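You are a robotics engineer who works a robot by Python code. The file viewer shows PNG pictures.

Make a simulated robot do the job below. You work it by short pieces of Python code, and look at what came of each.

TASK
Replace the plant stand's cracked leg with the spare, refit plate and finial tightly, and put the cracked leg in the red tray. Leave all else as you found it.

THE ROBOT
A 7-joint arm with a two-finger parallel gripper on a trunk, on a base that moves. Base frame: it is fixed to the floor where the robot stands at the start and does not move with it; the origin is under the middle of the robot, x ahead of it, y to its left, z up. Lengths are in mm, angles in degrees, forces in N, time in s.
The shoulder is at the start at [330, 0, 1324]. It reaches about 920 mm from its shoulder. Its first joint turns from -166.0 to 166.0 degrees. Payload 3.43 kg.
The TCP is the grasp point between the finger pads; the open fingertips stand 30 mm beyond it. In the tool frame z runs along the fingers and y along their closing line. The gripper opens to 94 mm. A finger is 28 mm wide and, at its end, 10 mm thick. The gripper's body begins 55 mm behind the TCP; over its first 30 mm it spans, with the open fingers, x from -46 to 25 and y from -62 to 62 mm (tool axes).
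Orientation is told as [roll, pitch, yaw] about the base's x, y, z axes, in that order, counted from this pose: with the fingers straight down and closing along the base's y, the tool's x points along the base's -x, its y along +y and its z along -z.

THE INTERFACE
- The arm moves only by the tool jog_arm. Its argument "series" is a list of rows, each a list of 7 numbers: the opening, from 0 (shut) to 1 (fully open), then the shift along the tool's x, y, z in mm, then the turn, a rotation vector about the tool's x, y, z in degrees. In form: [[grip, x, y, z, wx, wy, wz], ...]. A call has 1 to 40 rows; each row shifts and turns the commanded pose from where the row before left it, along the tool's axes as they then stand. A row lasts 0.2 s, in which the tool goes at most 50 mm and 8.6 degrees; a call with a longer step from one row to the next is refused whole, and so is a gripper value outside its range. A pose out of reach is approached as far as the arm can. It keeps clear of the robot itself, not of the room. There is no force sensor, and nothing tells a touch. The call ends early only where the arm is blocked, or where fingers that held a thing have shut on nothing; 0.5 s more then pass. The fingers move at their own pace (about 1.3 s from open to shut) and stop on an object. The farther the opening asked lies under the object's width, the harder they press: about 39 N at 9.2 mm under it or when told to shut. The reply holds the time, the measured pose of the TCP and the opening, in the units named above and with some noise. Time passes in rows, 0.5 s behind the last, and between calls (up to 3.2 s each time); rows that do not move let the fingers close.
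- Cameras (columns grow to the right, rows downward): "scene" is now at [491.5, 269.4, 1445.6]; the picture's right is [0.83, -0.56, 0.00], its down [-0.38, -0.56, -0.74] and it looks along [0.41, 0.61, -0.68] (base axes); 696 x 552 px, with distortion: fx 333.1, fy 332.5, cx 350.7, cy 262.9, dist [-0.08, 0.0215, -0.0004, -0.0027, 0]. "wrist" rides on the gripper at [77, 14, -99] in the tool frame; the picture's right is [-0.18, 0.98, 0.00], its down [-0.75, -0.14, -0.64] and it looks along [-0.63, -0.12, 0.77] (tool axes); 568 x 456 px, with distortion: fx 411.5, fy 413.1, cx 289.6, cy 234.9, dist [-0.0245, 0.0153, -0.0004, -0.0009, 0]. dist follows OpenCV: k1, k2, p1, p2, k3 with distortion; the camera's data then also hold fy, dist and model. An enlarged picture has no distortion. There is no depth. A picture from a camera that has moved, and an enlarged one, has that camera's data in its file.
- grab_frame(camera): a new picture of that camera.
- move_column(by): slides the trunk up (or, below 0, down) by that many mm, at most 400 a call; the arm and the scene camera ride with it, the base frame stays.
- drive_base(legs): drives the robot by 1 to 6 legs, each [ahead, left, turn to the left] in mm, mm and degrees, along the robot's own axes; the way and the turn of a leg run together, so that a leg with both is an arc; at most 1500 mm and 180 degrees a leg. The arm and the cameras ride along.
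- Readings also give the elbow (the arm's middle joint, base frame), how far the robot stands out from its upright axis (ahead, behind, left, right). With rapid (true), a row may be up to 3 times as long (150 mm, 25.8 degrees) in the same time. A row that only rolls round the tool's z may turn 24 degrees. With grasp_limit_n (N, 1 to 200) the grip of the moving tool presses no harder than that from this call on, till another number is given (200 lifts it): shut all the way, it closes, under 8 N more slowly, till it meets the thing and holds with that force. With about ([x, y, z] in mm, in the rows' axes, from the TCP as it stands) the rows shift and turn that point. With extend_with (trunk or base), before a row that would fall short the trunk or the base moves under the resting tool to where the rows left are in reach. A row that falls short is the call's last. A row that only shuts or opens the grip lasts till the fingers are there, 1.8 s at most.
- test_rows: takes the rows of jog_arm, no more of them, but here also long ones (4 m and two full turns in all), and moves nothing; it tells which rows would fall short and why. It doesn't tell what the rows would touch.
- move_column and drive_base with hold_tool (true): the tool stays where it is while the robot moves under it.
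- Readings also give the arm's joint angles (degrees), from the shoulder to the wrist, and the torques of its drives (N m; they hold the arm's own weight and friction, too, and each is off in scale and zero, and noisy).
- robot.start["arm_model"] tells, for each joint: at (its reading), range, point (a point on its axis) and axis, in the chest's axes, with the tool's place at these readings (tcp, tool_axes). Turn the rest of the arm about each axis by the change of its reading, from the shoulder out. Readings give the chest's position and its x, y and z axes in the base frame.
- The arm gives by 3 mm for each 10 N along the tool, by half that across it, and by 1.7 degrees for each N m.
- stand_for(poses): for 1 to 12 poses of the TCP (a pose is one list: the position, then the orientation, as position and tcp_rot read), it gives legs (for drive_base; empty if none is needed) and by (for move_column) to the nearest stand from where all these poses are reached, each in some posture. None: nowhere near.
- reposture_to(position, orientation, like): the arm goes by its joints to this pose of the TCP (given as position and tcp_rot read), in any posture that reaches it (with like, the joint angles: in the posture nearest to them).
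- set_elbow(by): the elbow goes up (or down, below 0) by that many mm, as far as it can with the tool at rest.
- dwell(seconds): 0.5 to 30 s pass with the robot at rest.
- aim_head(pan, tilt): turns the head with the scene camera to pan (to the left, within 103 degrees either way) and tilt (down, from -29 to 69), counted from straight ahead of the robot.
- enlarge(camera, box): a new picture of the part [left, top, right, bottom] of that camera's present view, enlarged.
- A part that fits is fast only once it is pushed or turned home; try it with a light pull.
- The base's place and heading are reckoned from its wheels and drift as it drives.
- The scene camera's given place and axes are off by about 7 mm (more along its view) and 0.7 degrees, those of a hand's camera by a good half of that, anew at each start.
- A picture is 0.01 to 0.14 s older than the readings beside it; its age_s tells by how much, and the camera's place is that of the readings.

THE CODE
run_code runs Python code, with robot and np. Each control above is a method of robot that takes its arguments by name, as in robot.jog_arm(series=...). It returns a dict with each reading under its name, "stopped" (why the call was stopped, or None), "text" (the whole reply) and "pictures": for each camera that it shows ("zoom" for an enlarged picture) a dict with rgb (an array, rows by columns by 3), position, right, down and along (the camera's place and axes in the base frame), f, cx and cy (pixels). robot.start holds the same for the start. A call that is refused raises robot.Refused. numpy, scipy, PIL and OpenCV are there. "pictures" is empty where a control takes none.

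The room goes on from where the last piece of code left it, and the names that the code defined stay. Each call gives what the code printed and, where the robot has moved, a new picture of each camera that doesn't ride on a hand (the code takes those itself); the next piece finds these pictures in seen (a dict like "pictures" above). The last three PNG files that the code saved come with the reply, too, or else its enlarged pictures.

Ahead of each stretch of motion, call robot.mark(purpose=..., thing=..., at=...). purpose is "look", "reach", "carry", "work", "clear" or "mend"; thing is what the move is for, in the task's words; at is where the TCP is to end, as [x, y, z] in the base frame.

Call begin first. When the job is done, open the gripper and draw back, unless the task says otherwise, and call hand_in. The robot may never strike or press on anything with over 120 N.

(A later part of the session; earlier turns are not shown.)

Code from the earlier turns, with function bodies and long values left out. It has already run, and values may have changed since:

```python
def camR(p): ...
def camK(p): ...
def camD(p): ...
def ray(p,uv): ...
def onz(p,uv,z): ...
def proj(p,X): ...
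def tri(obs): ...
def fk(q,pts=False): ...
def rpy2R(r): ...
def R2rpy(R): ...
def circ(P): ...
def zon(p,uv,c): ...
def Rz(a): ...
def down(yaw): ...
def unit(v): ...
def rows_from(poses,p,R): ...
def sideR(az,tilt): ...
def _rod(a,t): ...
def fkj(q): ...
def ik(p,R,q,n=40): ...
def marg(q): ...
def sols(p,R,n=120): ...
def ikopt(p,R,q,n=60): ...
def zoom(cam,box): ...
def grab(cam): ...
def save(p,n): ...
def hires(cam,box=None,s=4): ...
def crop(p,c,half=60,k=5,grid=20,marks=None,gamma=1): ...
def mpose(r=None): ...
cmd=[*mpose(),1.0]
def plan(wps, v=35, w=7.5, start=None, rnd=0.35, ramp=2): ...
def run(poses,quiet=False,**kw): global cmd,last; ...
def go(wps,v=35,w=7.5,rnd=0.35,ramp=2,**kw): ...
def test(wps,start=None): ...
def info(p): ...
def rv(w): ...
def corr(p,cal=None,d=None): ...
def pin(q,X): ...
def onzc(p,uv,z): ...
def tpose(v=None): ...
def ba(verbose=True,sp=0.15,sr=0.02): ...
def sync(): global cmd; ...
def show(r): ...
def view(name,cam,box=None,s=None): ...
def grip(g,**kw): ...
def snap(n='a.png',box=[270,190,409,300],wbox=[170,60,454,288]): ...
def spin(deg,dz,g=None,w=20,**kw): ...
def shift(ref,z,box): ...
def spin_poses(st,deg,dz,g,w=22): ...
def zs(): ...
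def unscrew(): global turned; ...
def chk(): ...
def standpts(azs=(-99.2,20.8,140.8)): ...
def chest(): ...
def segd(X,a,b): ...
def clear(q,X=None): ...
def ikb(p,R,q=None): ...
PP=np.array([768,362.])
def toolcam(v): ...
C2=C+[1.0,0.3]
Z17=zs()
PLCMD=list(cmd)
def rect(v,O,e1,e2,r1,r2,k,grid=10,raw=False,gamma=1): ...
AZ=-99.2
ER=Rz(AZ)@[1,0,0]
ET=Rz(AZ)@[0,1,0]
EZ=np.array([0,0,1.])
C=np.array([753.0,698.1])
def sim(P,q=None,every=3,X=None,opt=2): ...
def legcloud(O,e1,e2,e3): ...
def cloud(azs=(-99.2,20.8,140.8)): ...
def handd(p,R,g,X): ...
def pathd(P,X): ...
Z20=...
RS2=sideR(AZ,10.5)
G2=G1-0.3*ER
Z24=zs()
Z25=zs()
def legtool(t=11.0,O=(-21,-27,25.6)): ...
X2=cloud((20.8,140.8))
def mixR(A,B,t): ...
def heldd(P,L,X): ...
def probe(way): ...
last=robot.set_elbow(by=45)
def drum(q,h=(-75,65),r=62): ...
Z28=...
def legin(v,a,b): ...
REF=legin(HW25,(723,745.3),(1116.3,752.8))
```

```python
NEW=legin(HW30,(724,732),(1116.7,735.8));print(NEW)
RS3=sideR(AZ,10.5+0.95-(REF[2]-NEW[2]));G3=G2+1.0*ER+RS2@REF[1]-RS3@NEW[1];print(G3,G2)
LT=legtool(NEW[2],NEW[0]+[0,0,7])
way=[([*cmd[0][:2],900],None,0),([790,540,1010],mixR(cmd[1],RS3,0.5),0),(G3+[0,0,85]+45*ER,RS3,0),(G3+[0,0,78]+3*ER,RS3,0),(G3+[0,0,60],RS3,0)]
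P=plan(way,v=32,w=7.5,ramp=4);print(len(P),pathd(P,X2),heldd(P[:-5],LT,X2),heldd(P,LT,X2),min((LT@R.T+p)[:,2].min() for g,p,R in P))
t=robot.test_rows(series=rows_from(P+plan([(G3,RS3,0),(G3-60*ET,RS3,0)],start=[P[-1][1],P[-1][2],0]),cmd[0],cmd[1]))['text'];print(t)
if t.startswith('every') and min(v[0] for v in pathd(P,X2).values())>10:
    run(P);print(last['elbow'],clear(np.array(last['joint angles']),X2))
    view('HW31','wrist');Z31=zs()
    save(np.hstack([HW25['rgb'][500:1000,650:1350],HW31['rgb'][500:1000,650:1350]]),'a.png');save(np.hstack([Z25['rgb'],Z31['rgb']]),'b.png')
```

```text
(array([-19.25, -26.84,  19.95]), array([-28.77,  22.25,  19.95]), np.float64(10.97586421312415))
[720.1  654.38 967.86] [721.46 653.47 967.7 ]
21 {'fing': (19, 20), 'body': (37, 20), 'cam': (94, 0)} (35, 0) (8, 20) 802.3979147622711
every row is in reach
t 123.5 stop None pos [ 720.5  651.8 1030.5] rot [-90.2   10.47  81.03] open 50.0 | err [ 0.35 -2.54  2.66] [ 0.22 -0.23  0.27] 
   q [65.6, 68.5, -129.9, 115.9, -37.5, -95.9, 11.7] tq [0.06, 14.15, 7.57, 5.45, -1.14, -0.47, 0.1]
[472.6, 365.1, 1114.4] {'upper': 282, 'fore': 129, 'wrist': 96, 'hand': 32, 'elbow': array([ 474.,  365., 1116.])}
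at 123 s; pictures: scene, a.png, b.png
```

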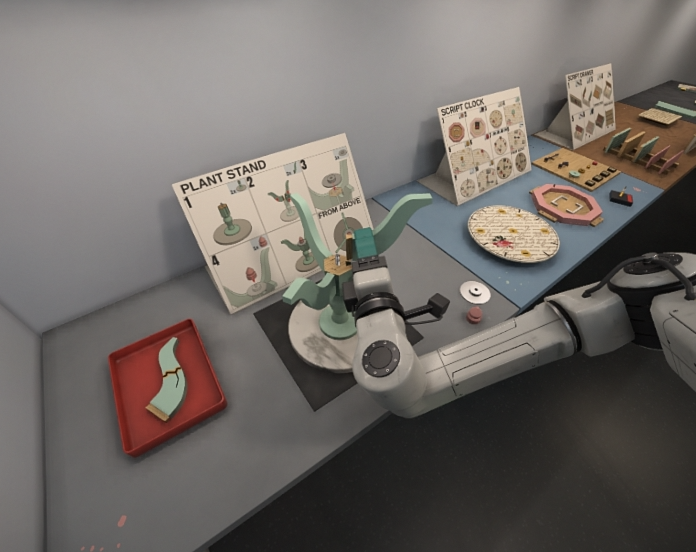

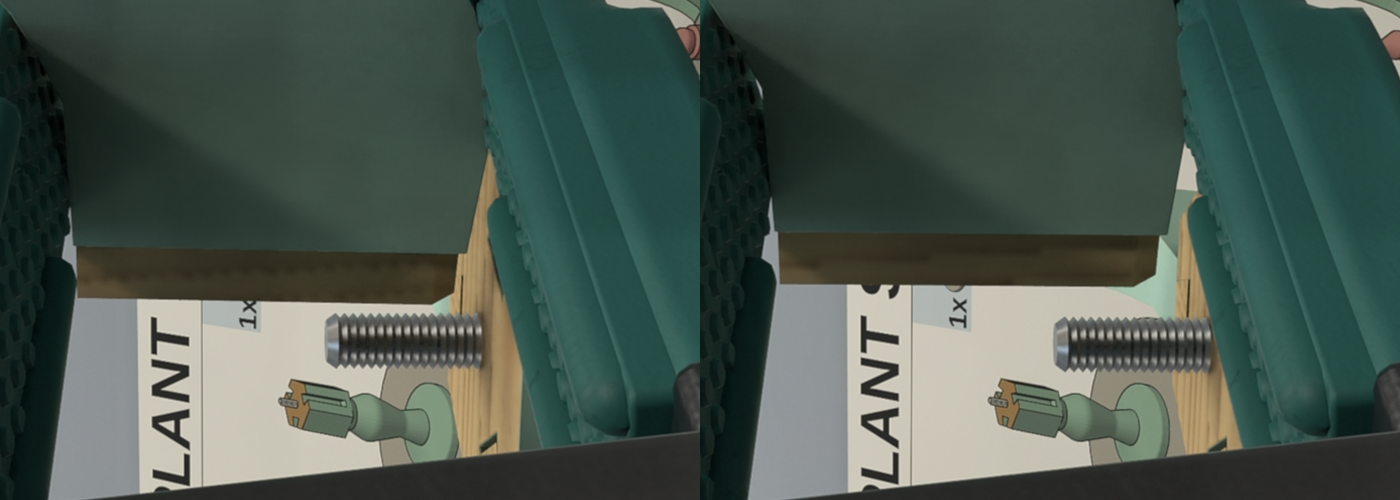

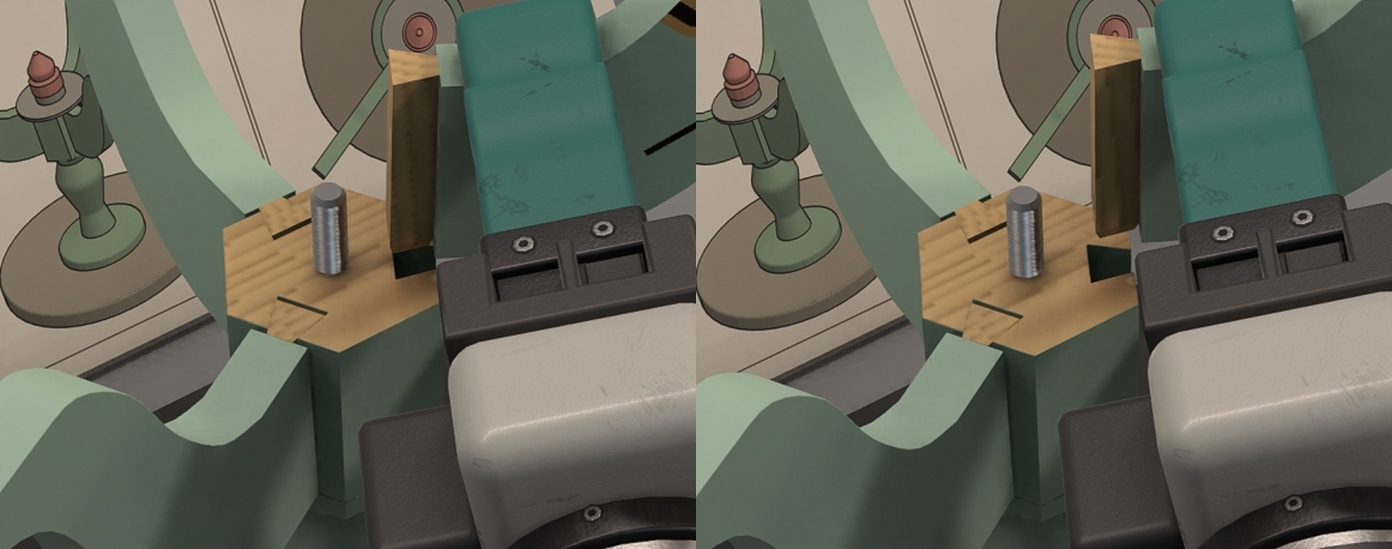

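```python
save(np.vstack([np.hstack([crop(v,(730,775),35,6,10,gamma=0.6),crop(v,(1095,775),35,6,10,gamma=0.6),crop(v,c,35,6,10,gamma=0.7)]) for v,c in((HW24,(905,845)),(HW25,(985,840)),(HW31,(1015,845)))]),'a.png')
save(np.vstack([np.hstack([crop(v,c,35,6,10,gamma=0.7),crop(v,(415,255),35,6,10,gamma=0.7),crop(v,(328,195),35,6,10,gamma=0.7)]) for v,c in((Z24,(420,110)),(Z25,(415,70)),(Z31,(420,55)))]),'b.png')
```

```text
at 123 s; pictures: a.png, b.png
```

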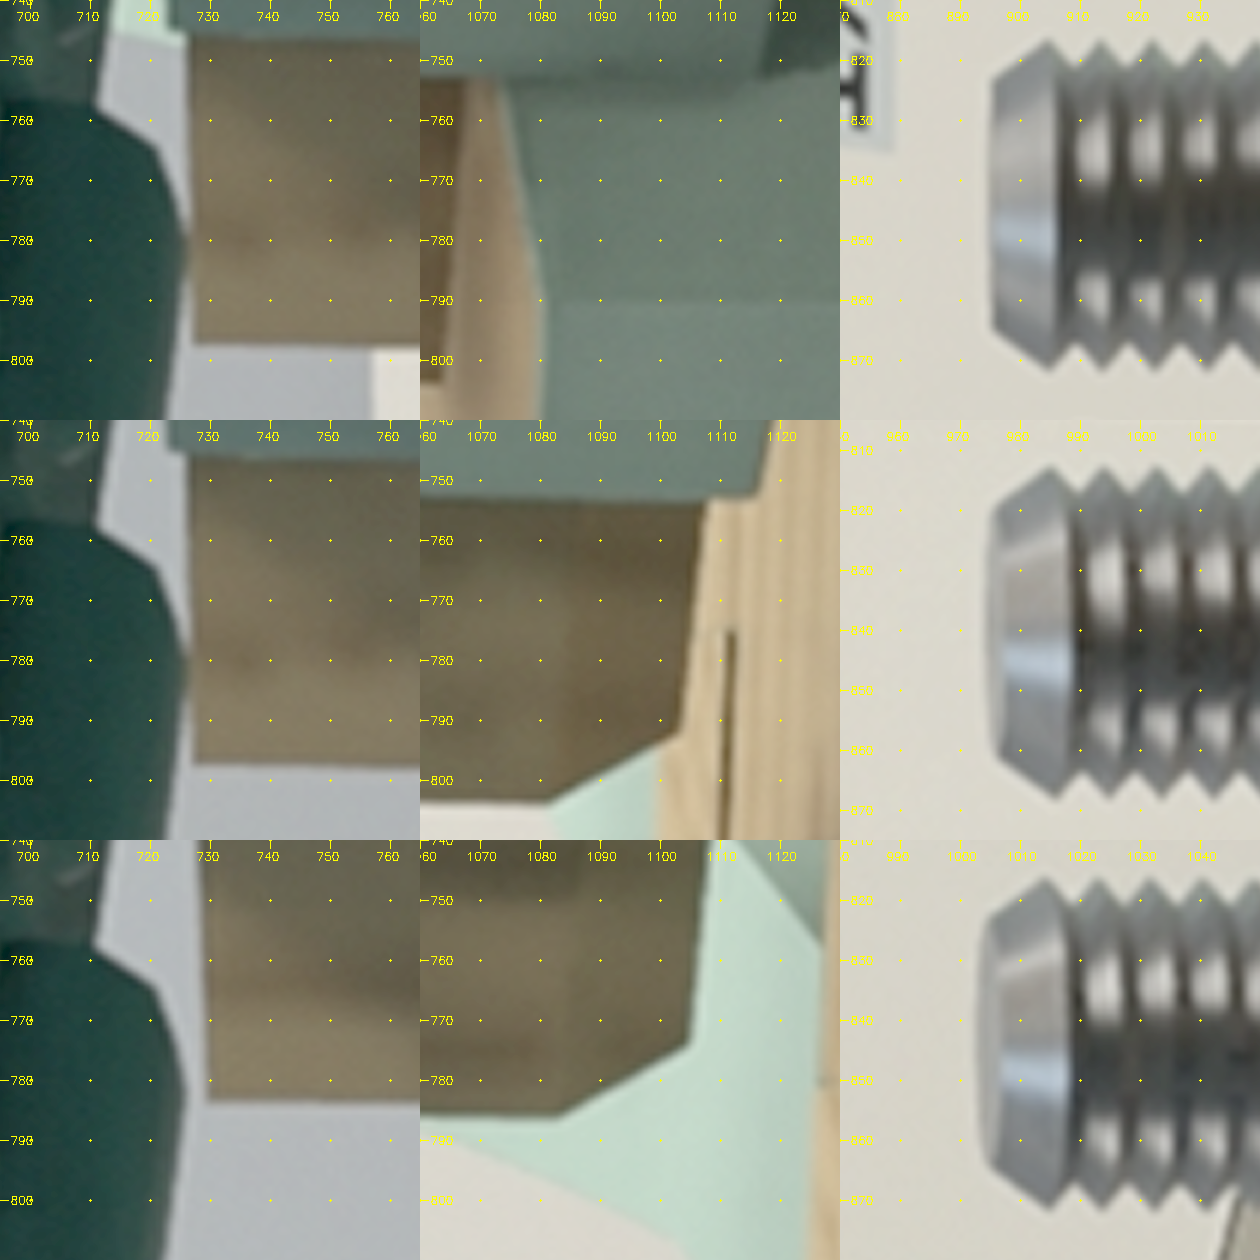

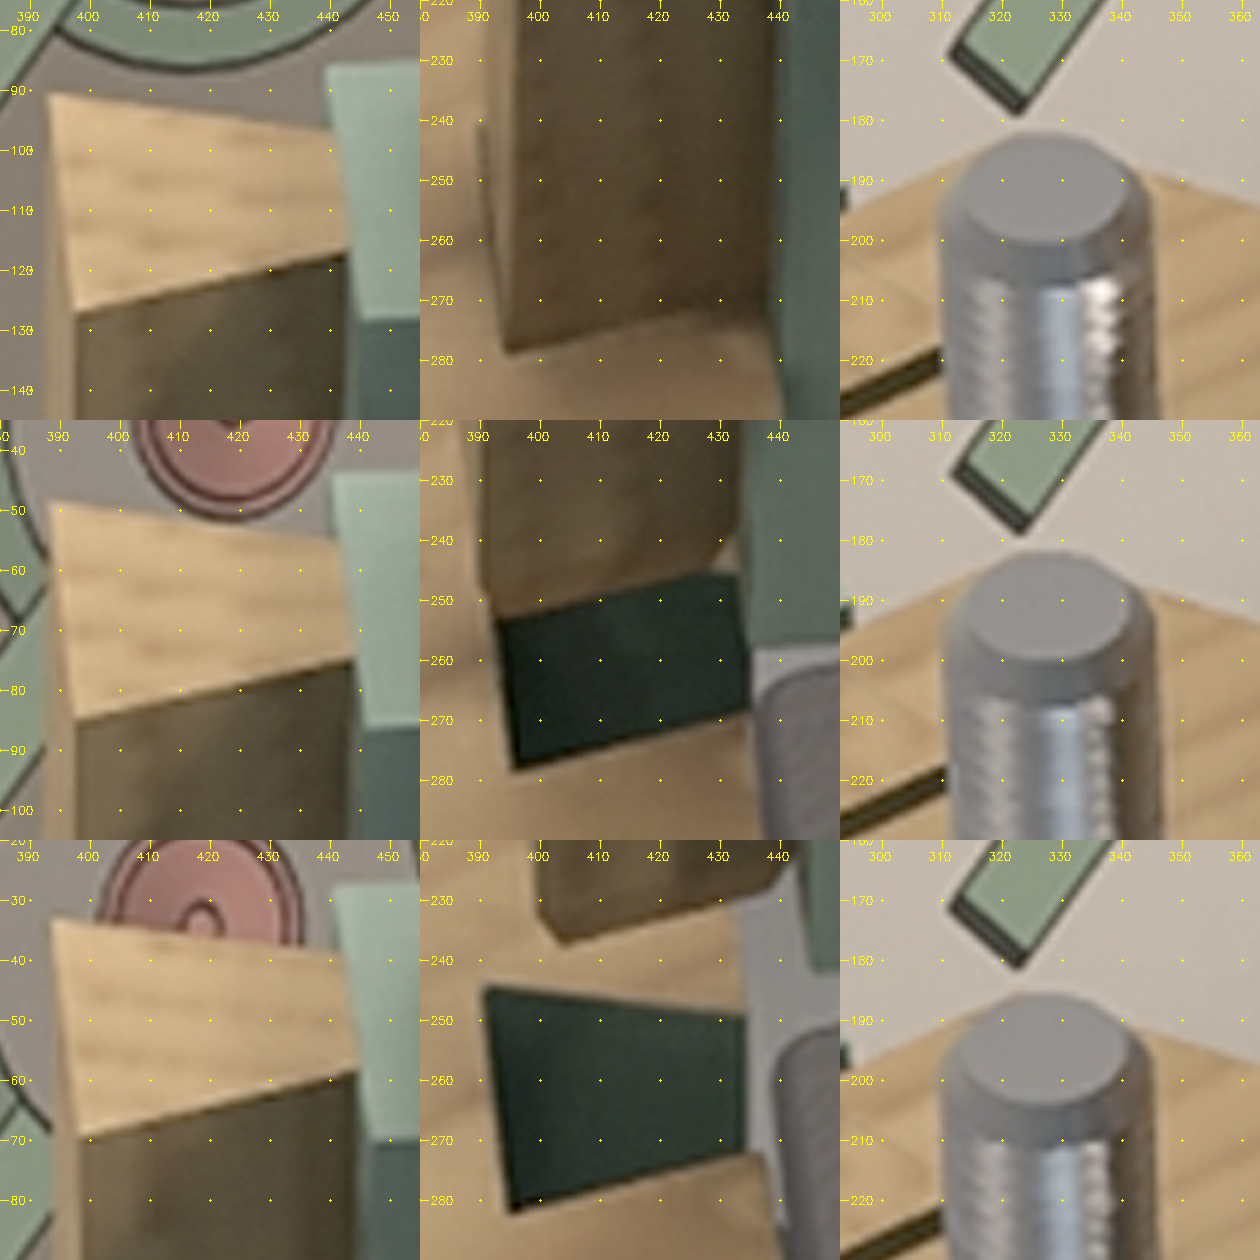

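```python
STUD=np.r_[C,1015.0];BS=np.array([ER,ET,EZ]).T
def anchor(v,uv,X=STUD):
    q=corr(v);o,d=ray(q,uv);q['position']=o+(X-o)-d*((X-o)@d);return q
def rel(w,ws,s,ss,pairs):
    a,b=anchor(w,ws),anchor(s,ss)
    for n,(u1,u2) in pairs.items():
        X,e=tri([(a,u1),(b,u2)]);print('  ',n,((X-np.r_[C,993])@BS).round(2),e)
print(24);rel(HW24,(895.2,843.8),Z24,(327.4,191.3),{'top':((727.2,797.3),(397.5,127)),'sh':((723,745.3),(444.7,128.3))})
print(25);rel(HW25,(975.8,840),Z25,(327.8,191),{'top':((727.2,797.3),(392.6,85)),'sh':((723,745.3),(440.5,86.4)),'bot':((1103.3,792.3),(392.7,253.3)),'shb':((1116.3,752.8),(435.3,258.3))})
print(31);rel(HW31,(1004.6,843.6),Z31,(327.2,194.7),{'top':((729.5,783.7),(398.3,69.6)),'sh':((724.5,731.5),(446.5,70.6)),'bot':((1105,774),(403.7,237.3)),'shb':((1116.7,735.3),(445.3,242.2))})
print('slot',(onz(anchor(Z31,(327.2,194.7)),[[390.5,244],[395,282.3],[437,272],[434,249.5]],993)-np.r_[C,993])@BS)
```

```text
24
   top [15.25 -6.02 44.61] [array([-0.1, -0.2]), array([-0.1,  0.1])]
   sh [25.25 -6.91 44.25] [array([0.1, 0.2]), array([ 0.1, -0.1])]
25
   top [14.32 -5.79 56.06] [array([0., 0.]), array([ 0., -0.])]
   sh [24.33 -6.67 55.67] [array([0.3, 0.3]), array([ 0.1, -0.2])]
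   bot [13.7  -4.32  5.91] [array([-0.2, -0.2]), array([-0.1,  0.1])]
   shb [23.01 -6.65  5.69] [array([-0.4, -0.4]), array([-0.1,  0.3])]
31
   top [15.87 -4.4  60.12] [array([0.3, 0.3]), array([ 0.2, -0.2])]
   sh [25.93 -5.33 59.88] [array([0.6, 0.7]), array([ 0.3, -0.5])]
   bot [16.47 -2.59  9.95] [array([-0.5, -0.6]), array([-0.2,  0.4])]
   shb [25.55 -4.98  9.9 ] [array([-0.6, -0.6]), array([-0.2,  0.4])]
slot [[14.09  6.1   0.  ]
 [14.12 -6.41  0.  ]
 [23.8  -4.    0.  ]
 [23.79  3.37  0.  ]]
at 123 s; pictures: none, as the robot has not moved
```

```python
def adj(d,w,piv):
    Q=rv(BS@np.array(w,float));return piv+Q@(cmd[0]-piv)+BS@np.array(d,float),Q@cmd[1]
def meas(name):
    w=view(name,'wrist');s=zs()
    a,qa=shift(HW31,w,[995,810,1050,880]);b,qb=shift(Z31,s,[300,180,355,230]);c,qc=shift(Z31,s,[396,50,462,100])
    print(a,qa,b,qb,c,qc,'leg in hand',shift(HW31,w,[715,720,760,795]))
    rel(w,np.array((1004.6,843.6))+a,s,np.array((327.2,194.7))+b,{'sh':((724.5,731.5),np.array((446.5,70.6))+c)})
    save(np.hstack([w['rgb'][450:999,650:1350],s['rgb'],crop(s,(415,260),45,6.1,10,gamma=0.7)]),'a.png');return w,s,a,b
p,R=adj([-0.85,-2.0,-6.8],[-0.35,-0.35,0],cmd[0]+cmd[1]@NEW[1])
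print((rv(BS@[-0.35,-0.35,0])@EZ)@BS*50)
go([(p+[0,0,3],R,0),(p,R,0)],v=3,ramp=1)
m32=meas('HW32')
```

```text
[-0.31  0.31 50.  ]
t 124.6 stop None pos [ 719.4  654.5 1022. ] rot [-90.08  10.99  81.1 ] open 50.0 | err [ 0.94 -1.15  0.69] [ 0.02 -0.44  0.31] 
   q [67.0, 65.1, -128.8, 114.9, -39.9, -94.2, 8.8] tq [-1.15, 13.15, 6.33, 5.73, -1.29, -0.42, 0.02]
[-50.96 -23.15] 0.9759926 [-0.22 -1.94] 0.98361486 [-9.41 32.63] 0.99206835 leg in hand (array([-0.01,  0.01]), np.float32(0.99944025))
   sh [23.66 -7.9  52.62] [array([0. , 0.1]), array([ 0., -0.])]
at 125 s; pictures: scene, a.png
```

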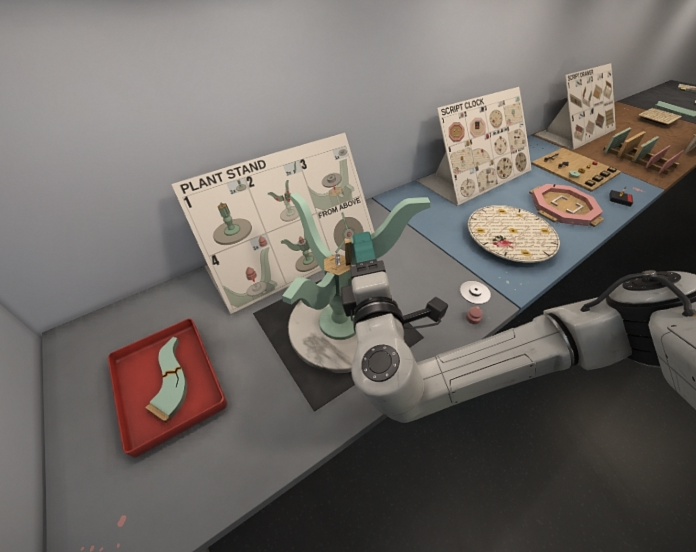

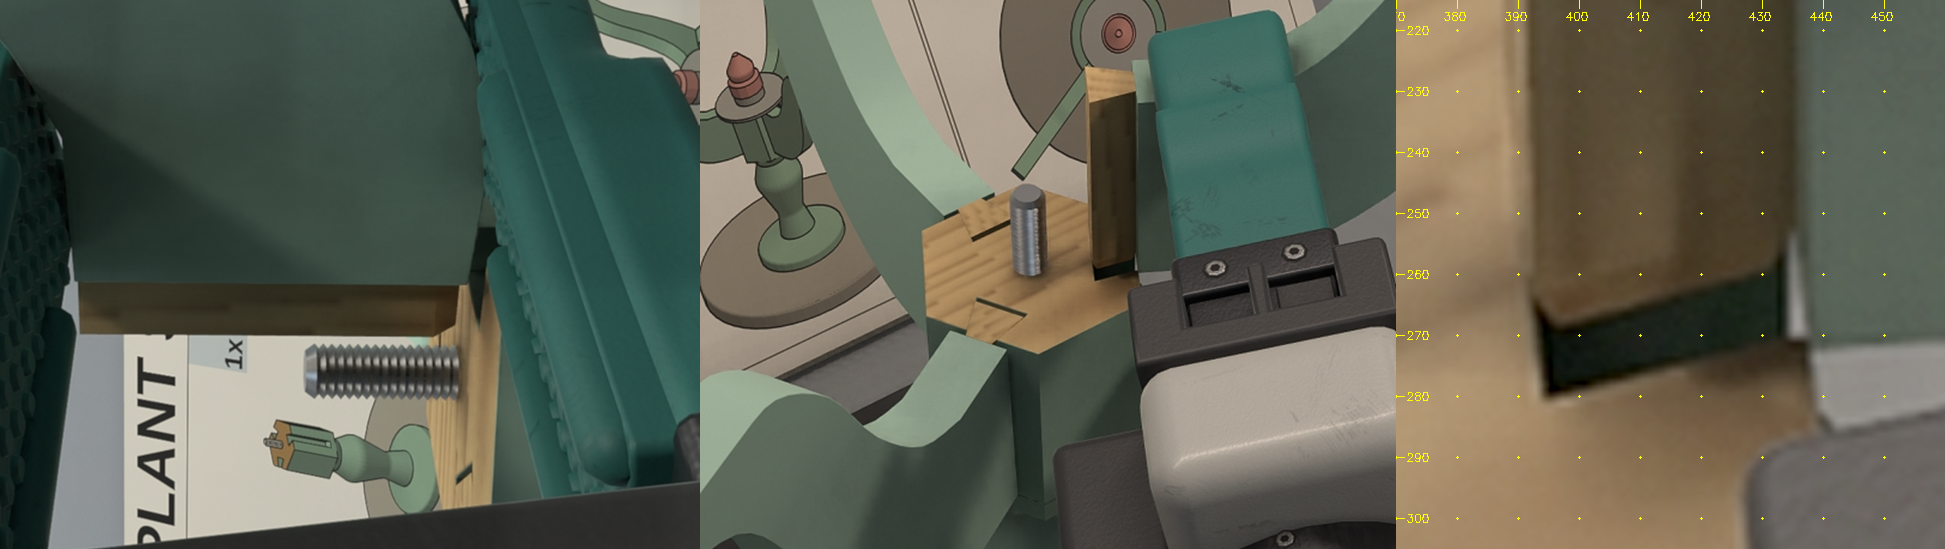

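```python
p,R=adj([1.3,0.8,-0.8],[0,0.15,0],cmd[0]+cmd[1]@NEW[1])
run([(0,p,R)])
m33=meas('HW33')
```

```text
t 125.1 stop None pos [ 718.5  651.9 1022.2] rot [-89.98  10.94  81.12] open 50.0 | err [-0.53 -2.27  1.72] [-0.07 -0.32  0.31] 
   q [67.3, 65.2, -129.0, 115.0, -40.0, -94.0, 8.9] tq [-1.31, 14.43, 6.43, 5.61, -1.43, -0.4, 0.01]
[-60.3  -16.21] 0.9689706 [-0.19 -1.99] 0.98423433 [-2.08 35.98] 0.99702436 leg in hand (array([-0.02,  0.05]), np.float32(0.997291))
   sh [25.22 -7.85 51.55] [array([0.2, 0.3]), array([ 0.1, -0.2])]
at 125 s; pictures: scene, a.png
```

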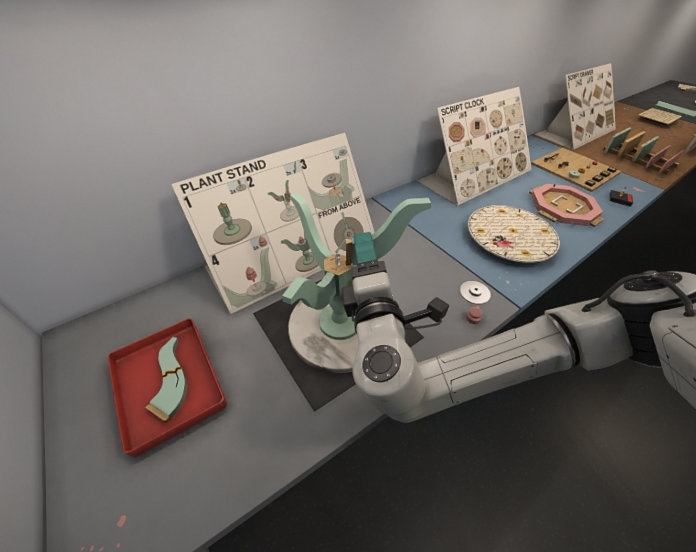

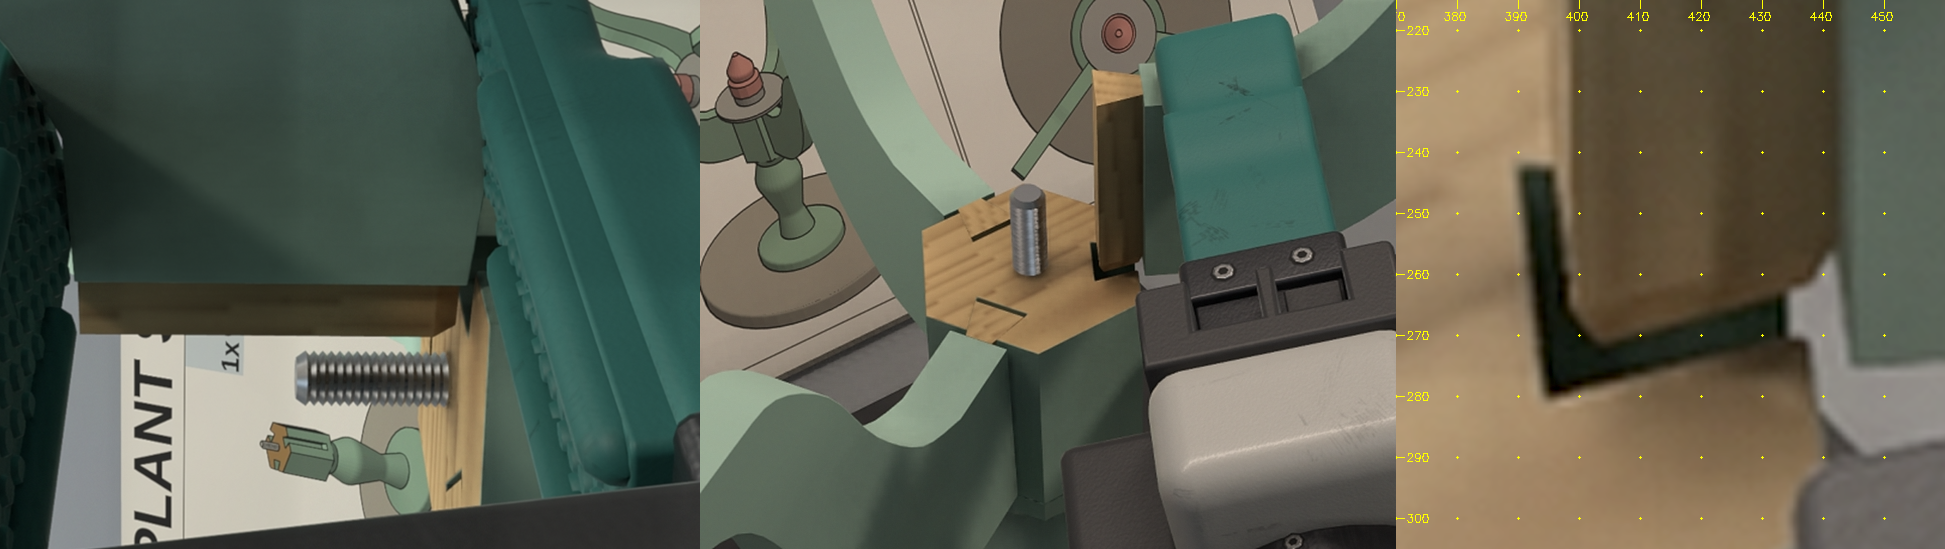

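```python
robot.mark(purpose='work',thing='spare leg',at=(cmd[0]-[0,0,52]).tolist())
p,R=adj([-0.3,0.2,-9],[0,0,0],cmd[0])
go([(p,R,0)],v=2.5,ramp=1)
m34=meas('HW34')
```

```text
t 126.5 stop None pos [ 718.2  652.9 1012. ] rot [-89.56  10.85  81.08] open 50.0 | err [-1.06 -1.55  0.54] [0.08 0.07 0.2 ] 
   q [67.2, 64.5, -129.3, 113.9, -40.2, -93.6, 9.6] tq [-2.03, 12.91, 6.57, 5.21, -1.26, -0.51, 0.0]
[-117.18  -10.02] 0.94627863 [ 0.06 -1.96] 0.9511292 [-1.05 61.53] 0.9896916 leg in hand (array([-0.05, -0.16]), np.float32(0.9713054))
   sh [25.48 -6.59 43.29] [array([0.1, 0.2]), array([ 0.1, -0.1])]
at 126 s; pictures: scene, a.png
```

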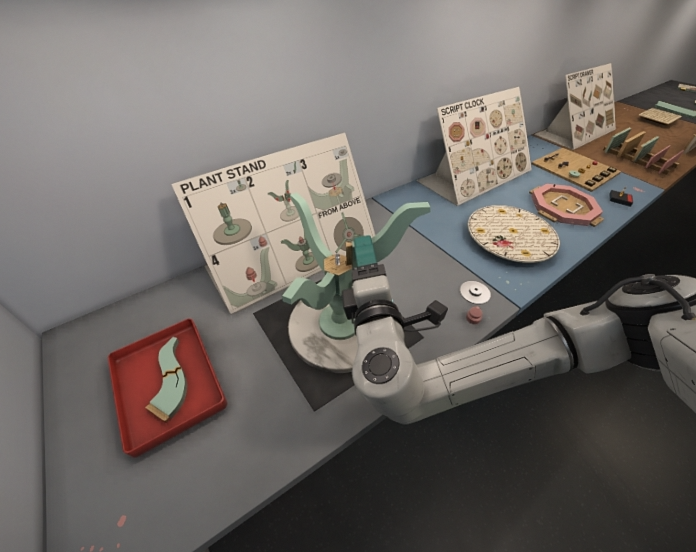

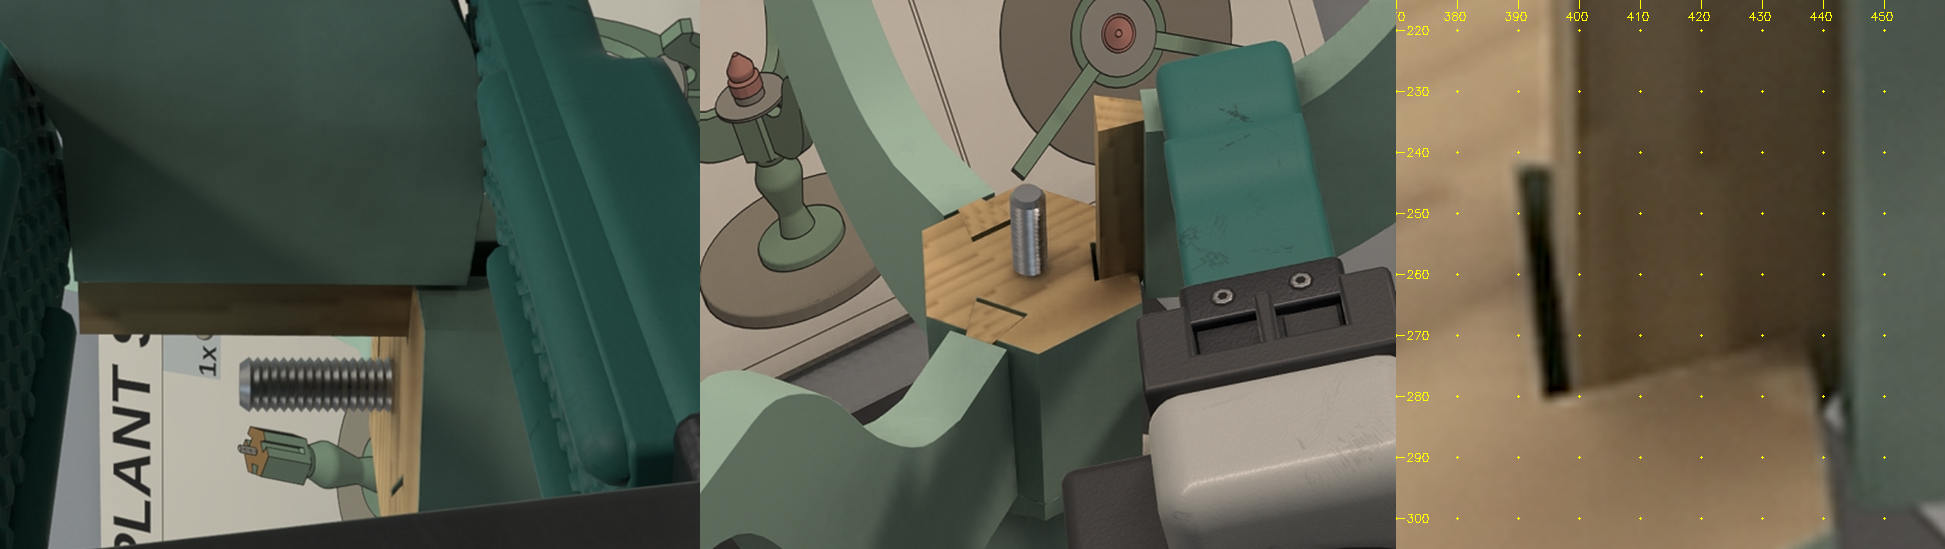

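```python
p1,R=adj([-0.7,-0.2,-4],[0,0,0],cmd[0])
go([(p1,R,0),(p1-[0,0,36],R,0)],v=5,ramp=1)
view('HW35','wrist');Z35=zs();save(np.hstack([HW35['rgb'][450:999,550:1350],Z35['rgb']]),'a.png')
```

```text
t 128.7 stop None pos [720.3 653.8 973.2] rot [-89.62  10.94  81.27] open 50.0 | err [ 1.11 -1.4   1.72] [-0.01  0.03  0.4 ] 
   q [66.8, 61.6, -131.9, 108.0, -42.9, -91.9, 13.4] tq [-1.18, 12.9, 7.4, 4.75, -1.08, -0.43, -0.03]
at 129 s; pictures: scene, a.png
```

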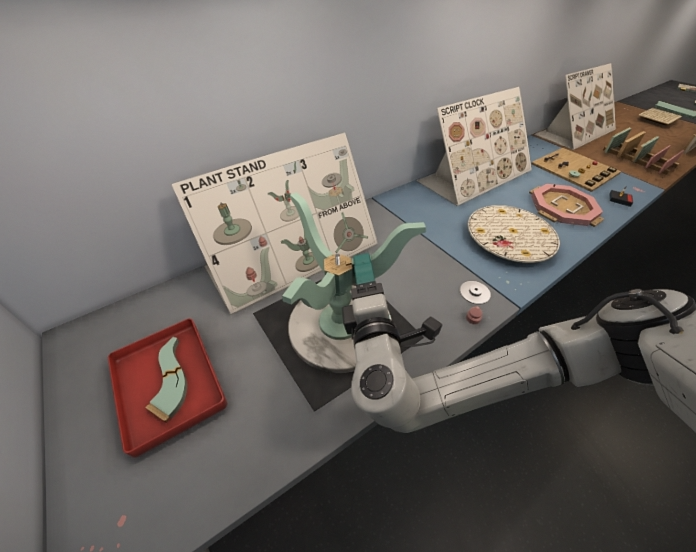

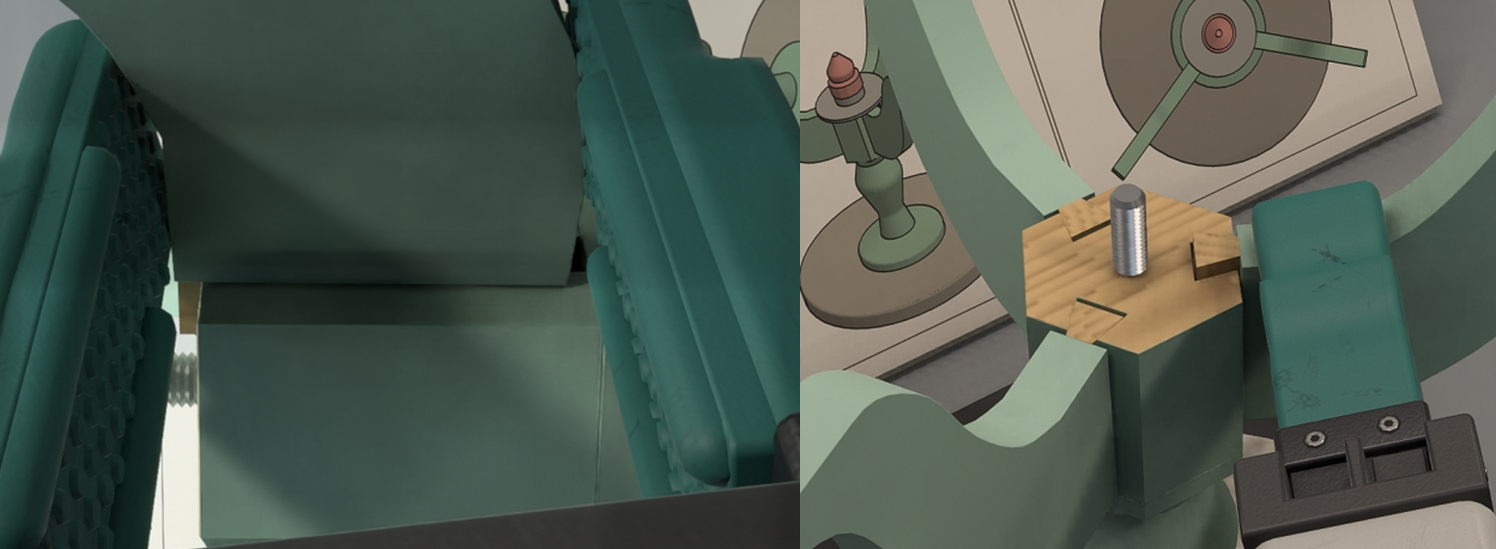

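```python
go([(cmd[0]-[0,0,5.3],None,0)],v=2,ramp=1)
view('HW36','wrist');Z36=zs();save(np.hstack([HW36['rgb'][450:999,550:1350],Z36['rgb']]),'a.png')
```

```text
t 129.7 stop None pos [719.3 653.9 969.9] rot [-89.89  10.68  81.  ] open 50.0 | err [ 0.15 -1.3   3.73] [ 0.2  -0.28  0.18] 
   q [66.8, 61.2, -132.1, 107.3, -43.4, -91.8, 14.1] tq [-1.05, 10.94, 3.82, 5.16, -0.12, -0.34, -0.21]
at 130 s; pictures: scene, a.png
```

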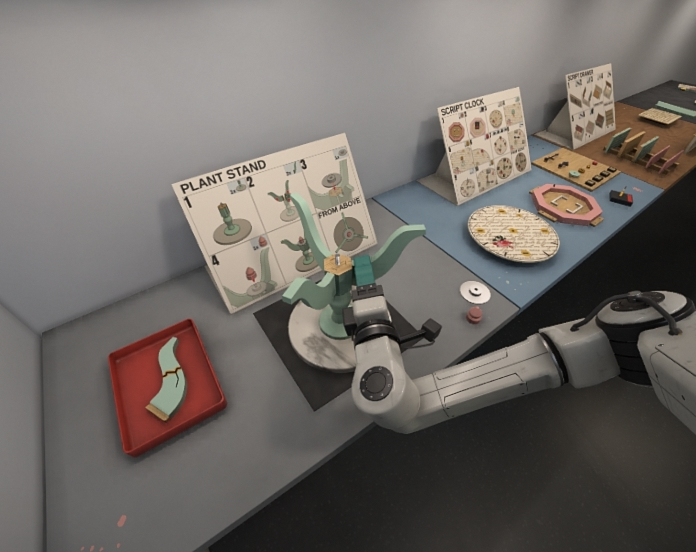

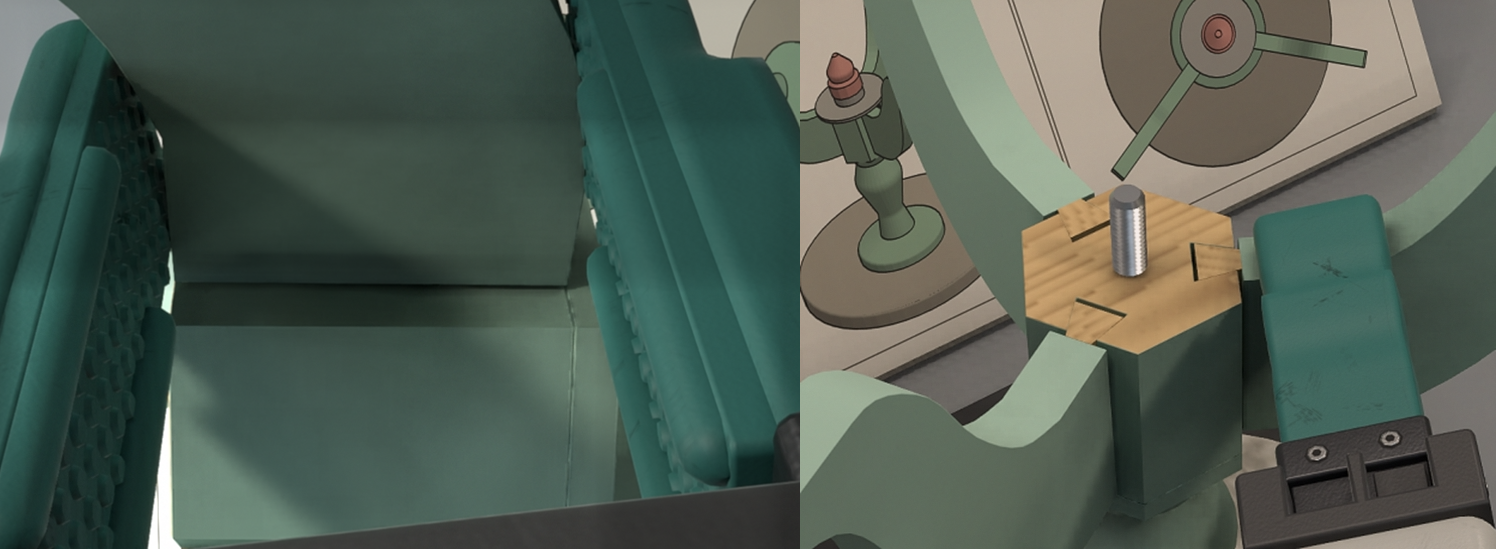

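```python
X3=cloud()
RP=PLCMD[1];pa=cmd[0]+[0,0,1.8]
way=[(pa-28*ET,None,0.72),(pa-48*ET+15*ER,None,0.72),([660,470,965],mixR(RP,cmd[1],0.55),0.6),([*PP,915],RP,0.5),([*PP,856],RP,0.5)]
P=plan(way,v=40,w=8.0,ramp=4,start=[pa,cmd[1],0.72]);print(len(P),pathd(P,X3),[handd(p,R,g,X3)['fing'] for g,p,R in P])
t=robot.test_rows(series=rows_from(P,cmd[0],cmd[1]))['text'];print(t)
```

```text
20 {'fing': (6, 0), 'body': (29, 0), 'cam': (102, 0)} [6, 8, 28, 32, 24, 24, 40, 63, 77, 82, 72, 62, 55, 56, 62, 74, 60, 38, 23, 16]
every row is in reach
at 130 s; pictures: scene
```

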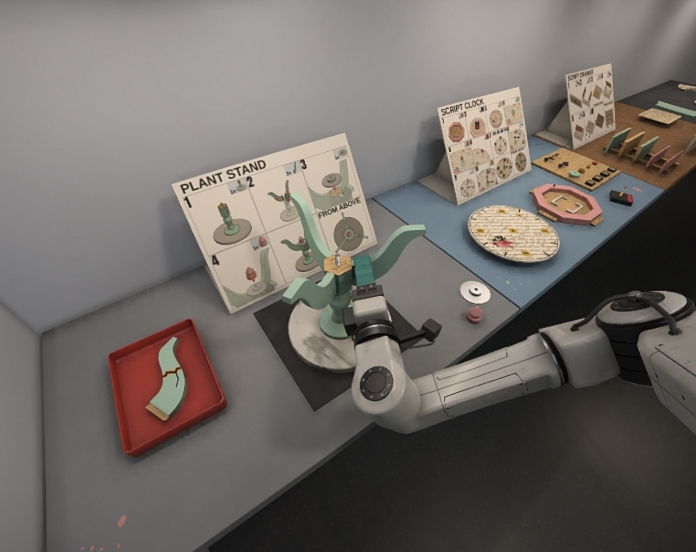

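```python
robot.mark(purpose='clear',thing='spare leg',at=(pa-48*ET).tolist())
run([(0,pa,cmd[1]),(0.72,pa,cmd[1])])
robot.mark(purpose='reach',thing='plate',at=PLCMD[0].tolist())
P+=plan([(PLCMD[0]+[0,0,0.6],RP,0.5)],v=9,ramp=1,start=[P[-1][1],P[-1][2],0.5])
run(P)
view('HW37','wrist',[150,20,470,280]);save(np.hstack([HW19['rgb'],HW37['rgb']]),'a.png');print(shift(HW19,HW37,[400,440,510,550]))
view('HS37','scene',[270,180,470,340],6);save(HS37,'b.png');Z37=zs()
```

```text
t 130.6 stop None pos [719.2 654.3 968.9] rot [-89.8   11.14  81.09] open 68.0 | err [-0.02 -0.89  0.95] [-0.24 -0.12  0.25] 
   q [66.8, 61.3, -132.2, 107.2, -43.3, -91.9, 13.8] tq [-0.62, 14.49, 6.61, 5.93, -1.12, -0.67, -0.08]
t 136.2 stop None pos [769.8 360.1 836.5] rot [ -0.19   0.18 148.11] open 46.6 | err [ 1.76 -1.92  2.7 ] [ 0.06 -0.25  0.11] 
   q [69.4, 86.6, -125.7, 76.5, 95.4, -54.2, -120.5] tq [-0.87, 23.78, 7.05, -0.65, -0.95, -0.14, 0.05]
(array([-6.13,  2.95]), np.float32(0.9973444))
at 136 s; pictures: scene, a.png, b.png
```

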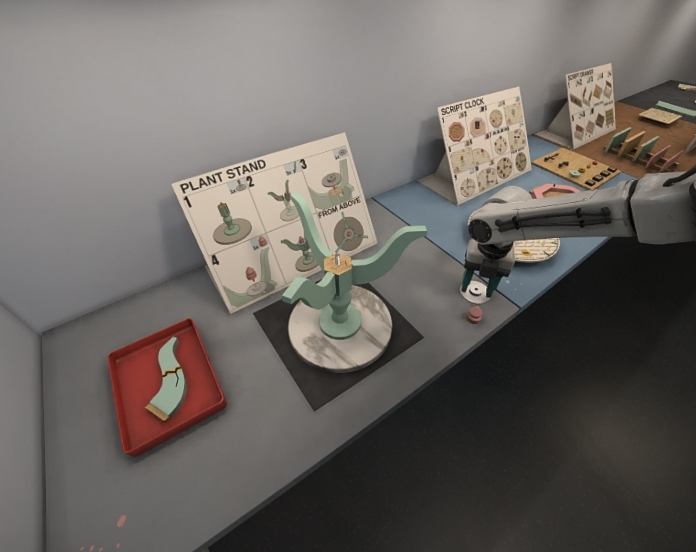

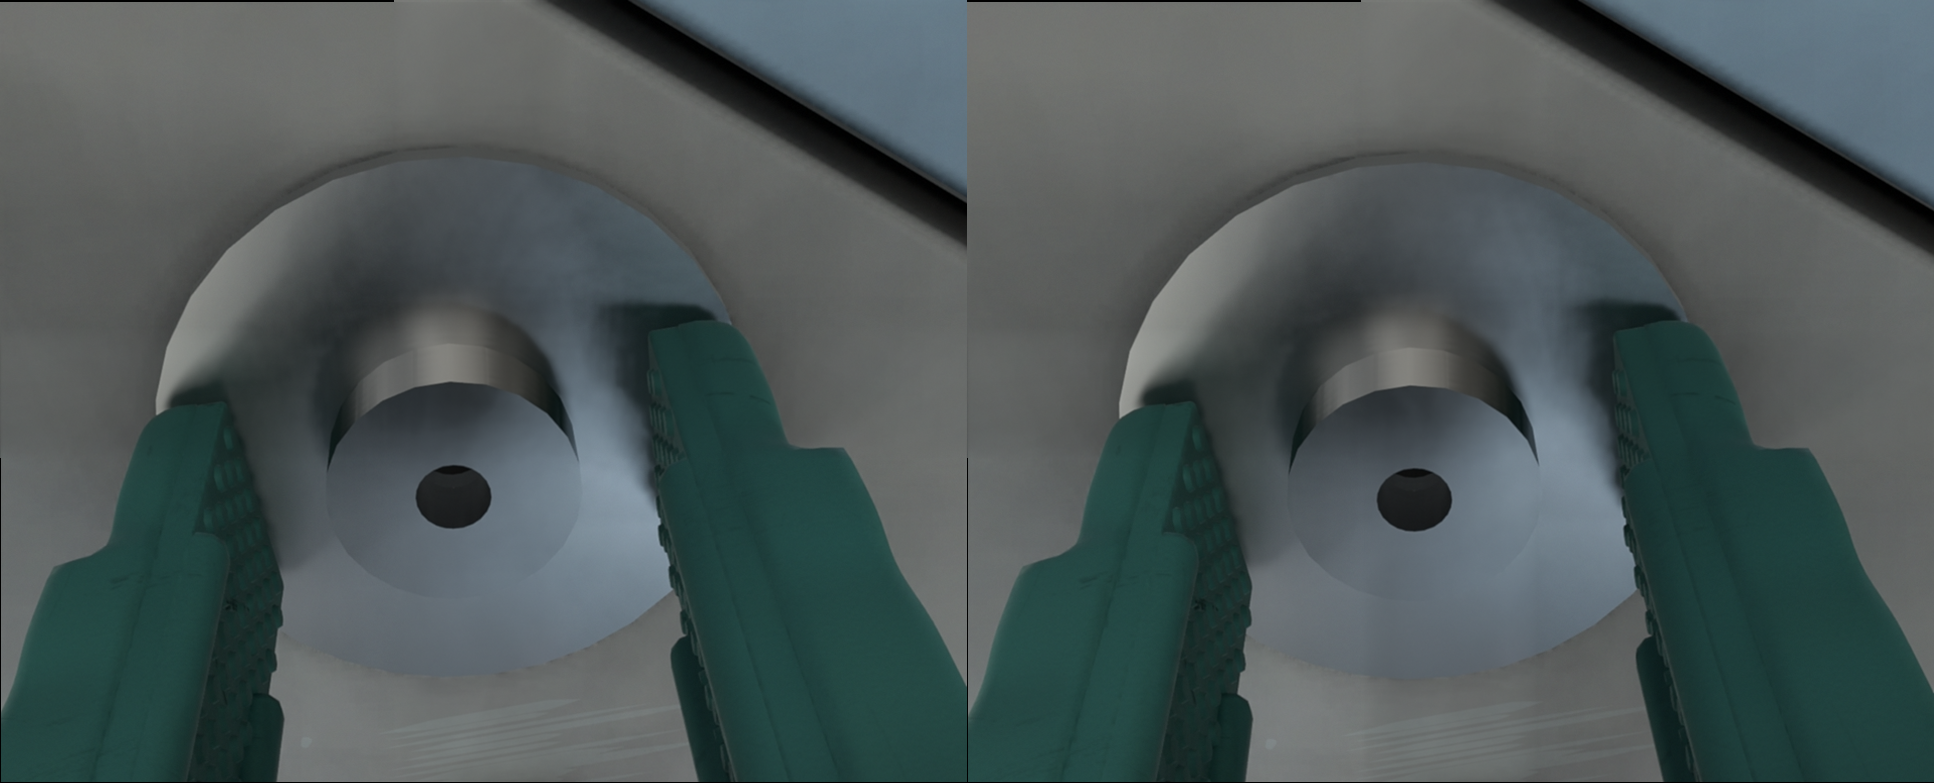

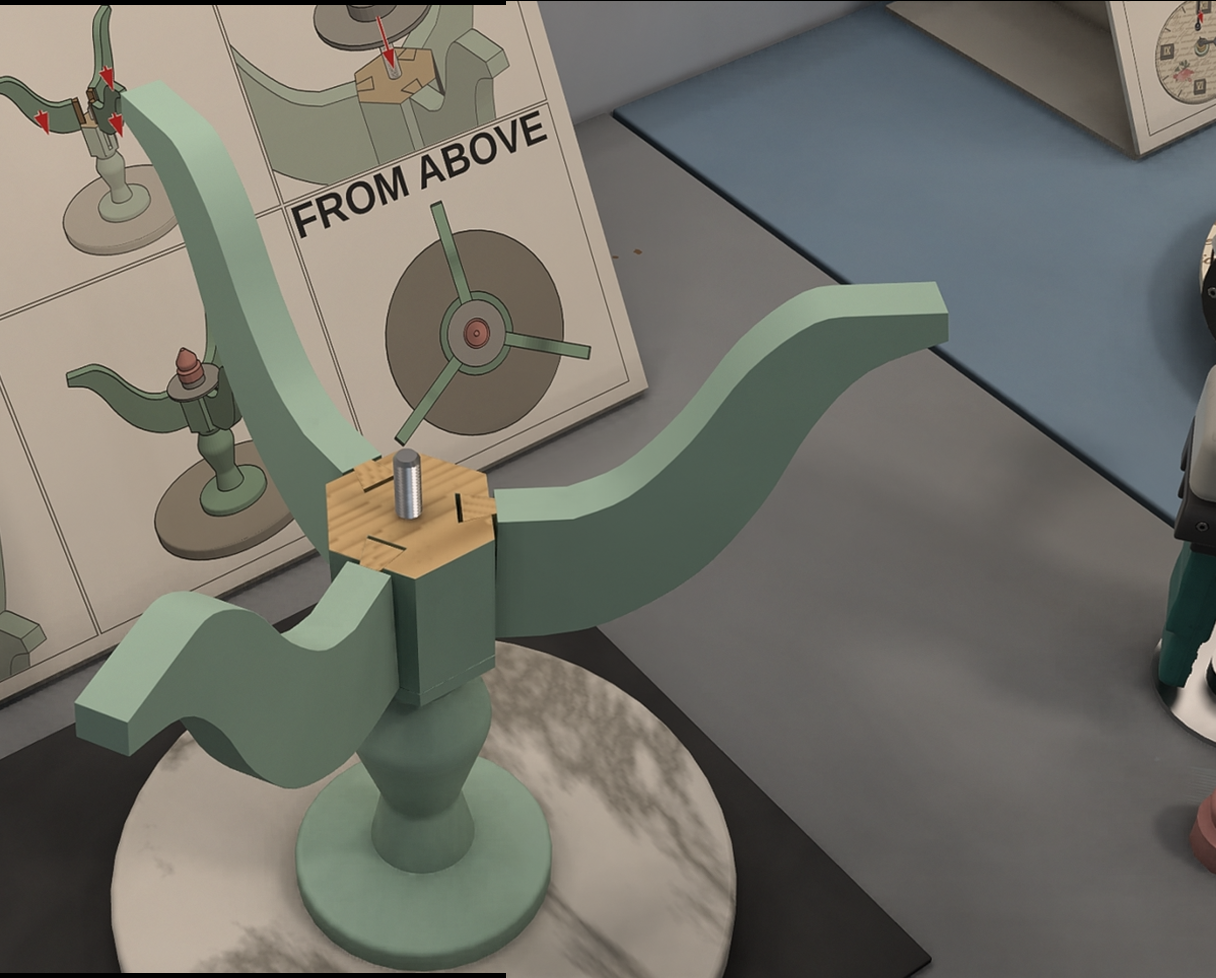

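```python
robot.mark(purpose='carry',thing='plate',at=[*C2,1028])
grip(0)
C3=C+[0.6,-0.2]
P=plan([([*PP,900],None,0),([*PP,1050],down(150),0),([705,530,1140],down(158),0),([*C3,1135],down(169),0),([*C3,1075],None,0)],v=40,w=8.3,ramp=3)
P=P[:-1];P+=plan([([*C3,1053.5],None,0)],v=9,ramp=1,start=[P[-1][1],P[-1][2],0])
th=np.linspace(0,2*np.pi,24);PLT=np.c_[36*np.cos(th),36*np.sin(th),np.full(24,35)];print(heldd(P[4:-3],PLT,X3))
run(P)
view('HW38','wrist');save(HW38,'a.png');Z38=zs();save(np.hstack([Z17['rgb'],Z38['rgb']]),'b.png')
```

```text
t 137.3 stop None pos [766.5 361.8 836.5] rot [ -0.18   0.2  148.19] open 27.2 | err [-1.5  -0.23  2.67] [ 0.05 -0.27  0.19] 
   q [69.5, 86.6, -125.7, 76.8, 95.3, -54.2, -120.3] tq [-1.36, 23.1, 6.25, -2.18, -0.77, -0.24, 0.01]
(29, 7)
t 142.5 stop None pos [ 753.4  695.3 1055.1] rot [  0.05   0.15 169.51] open 27.2 | err [-0.23 -2.64  1.59] [-0.07 -0.14  0.51] 
   q [51.4, 99.4, -100.8, 102.3, 97.0, -77.6, -99.1] tq [-1.63, 19.95, 9.45, -1.47, -1.17, 0.03, 0.0]
at 143 s; pictures: scene, a.png, b.png
```

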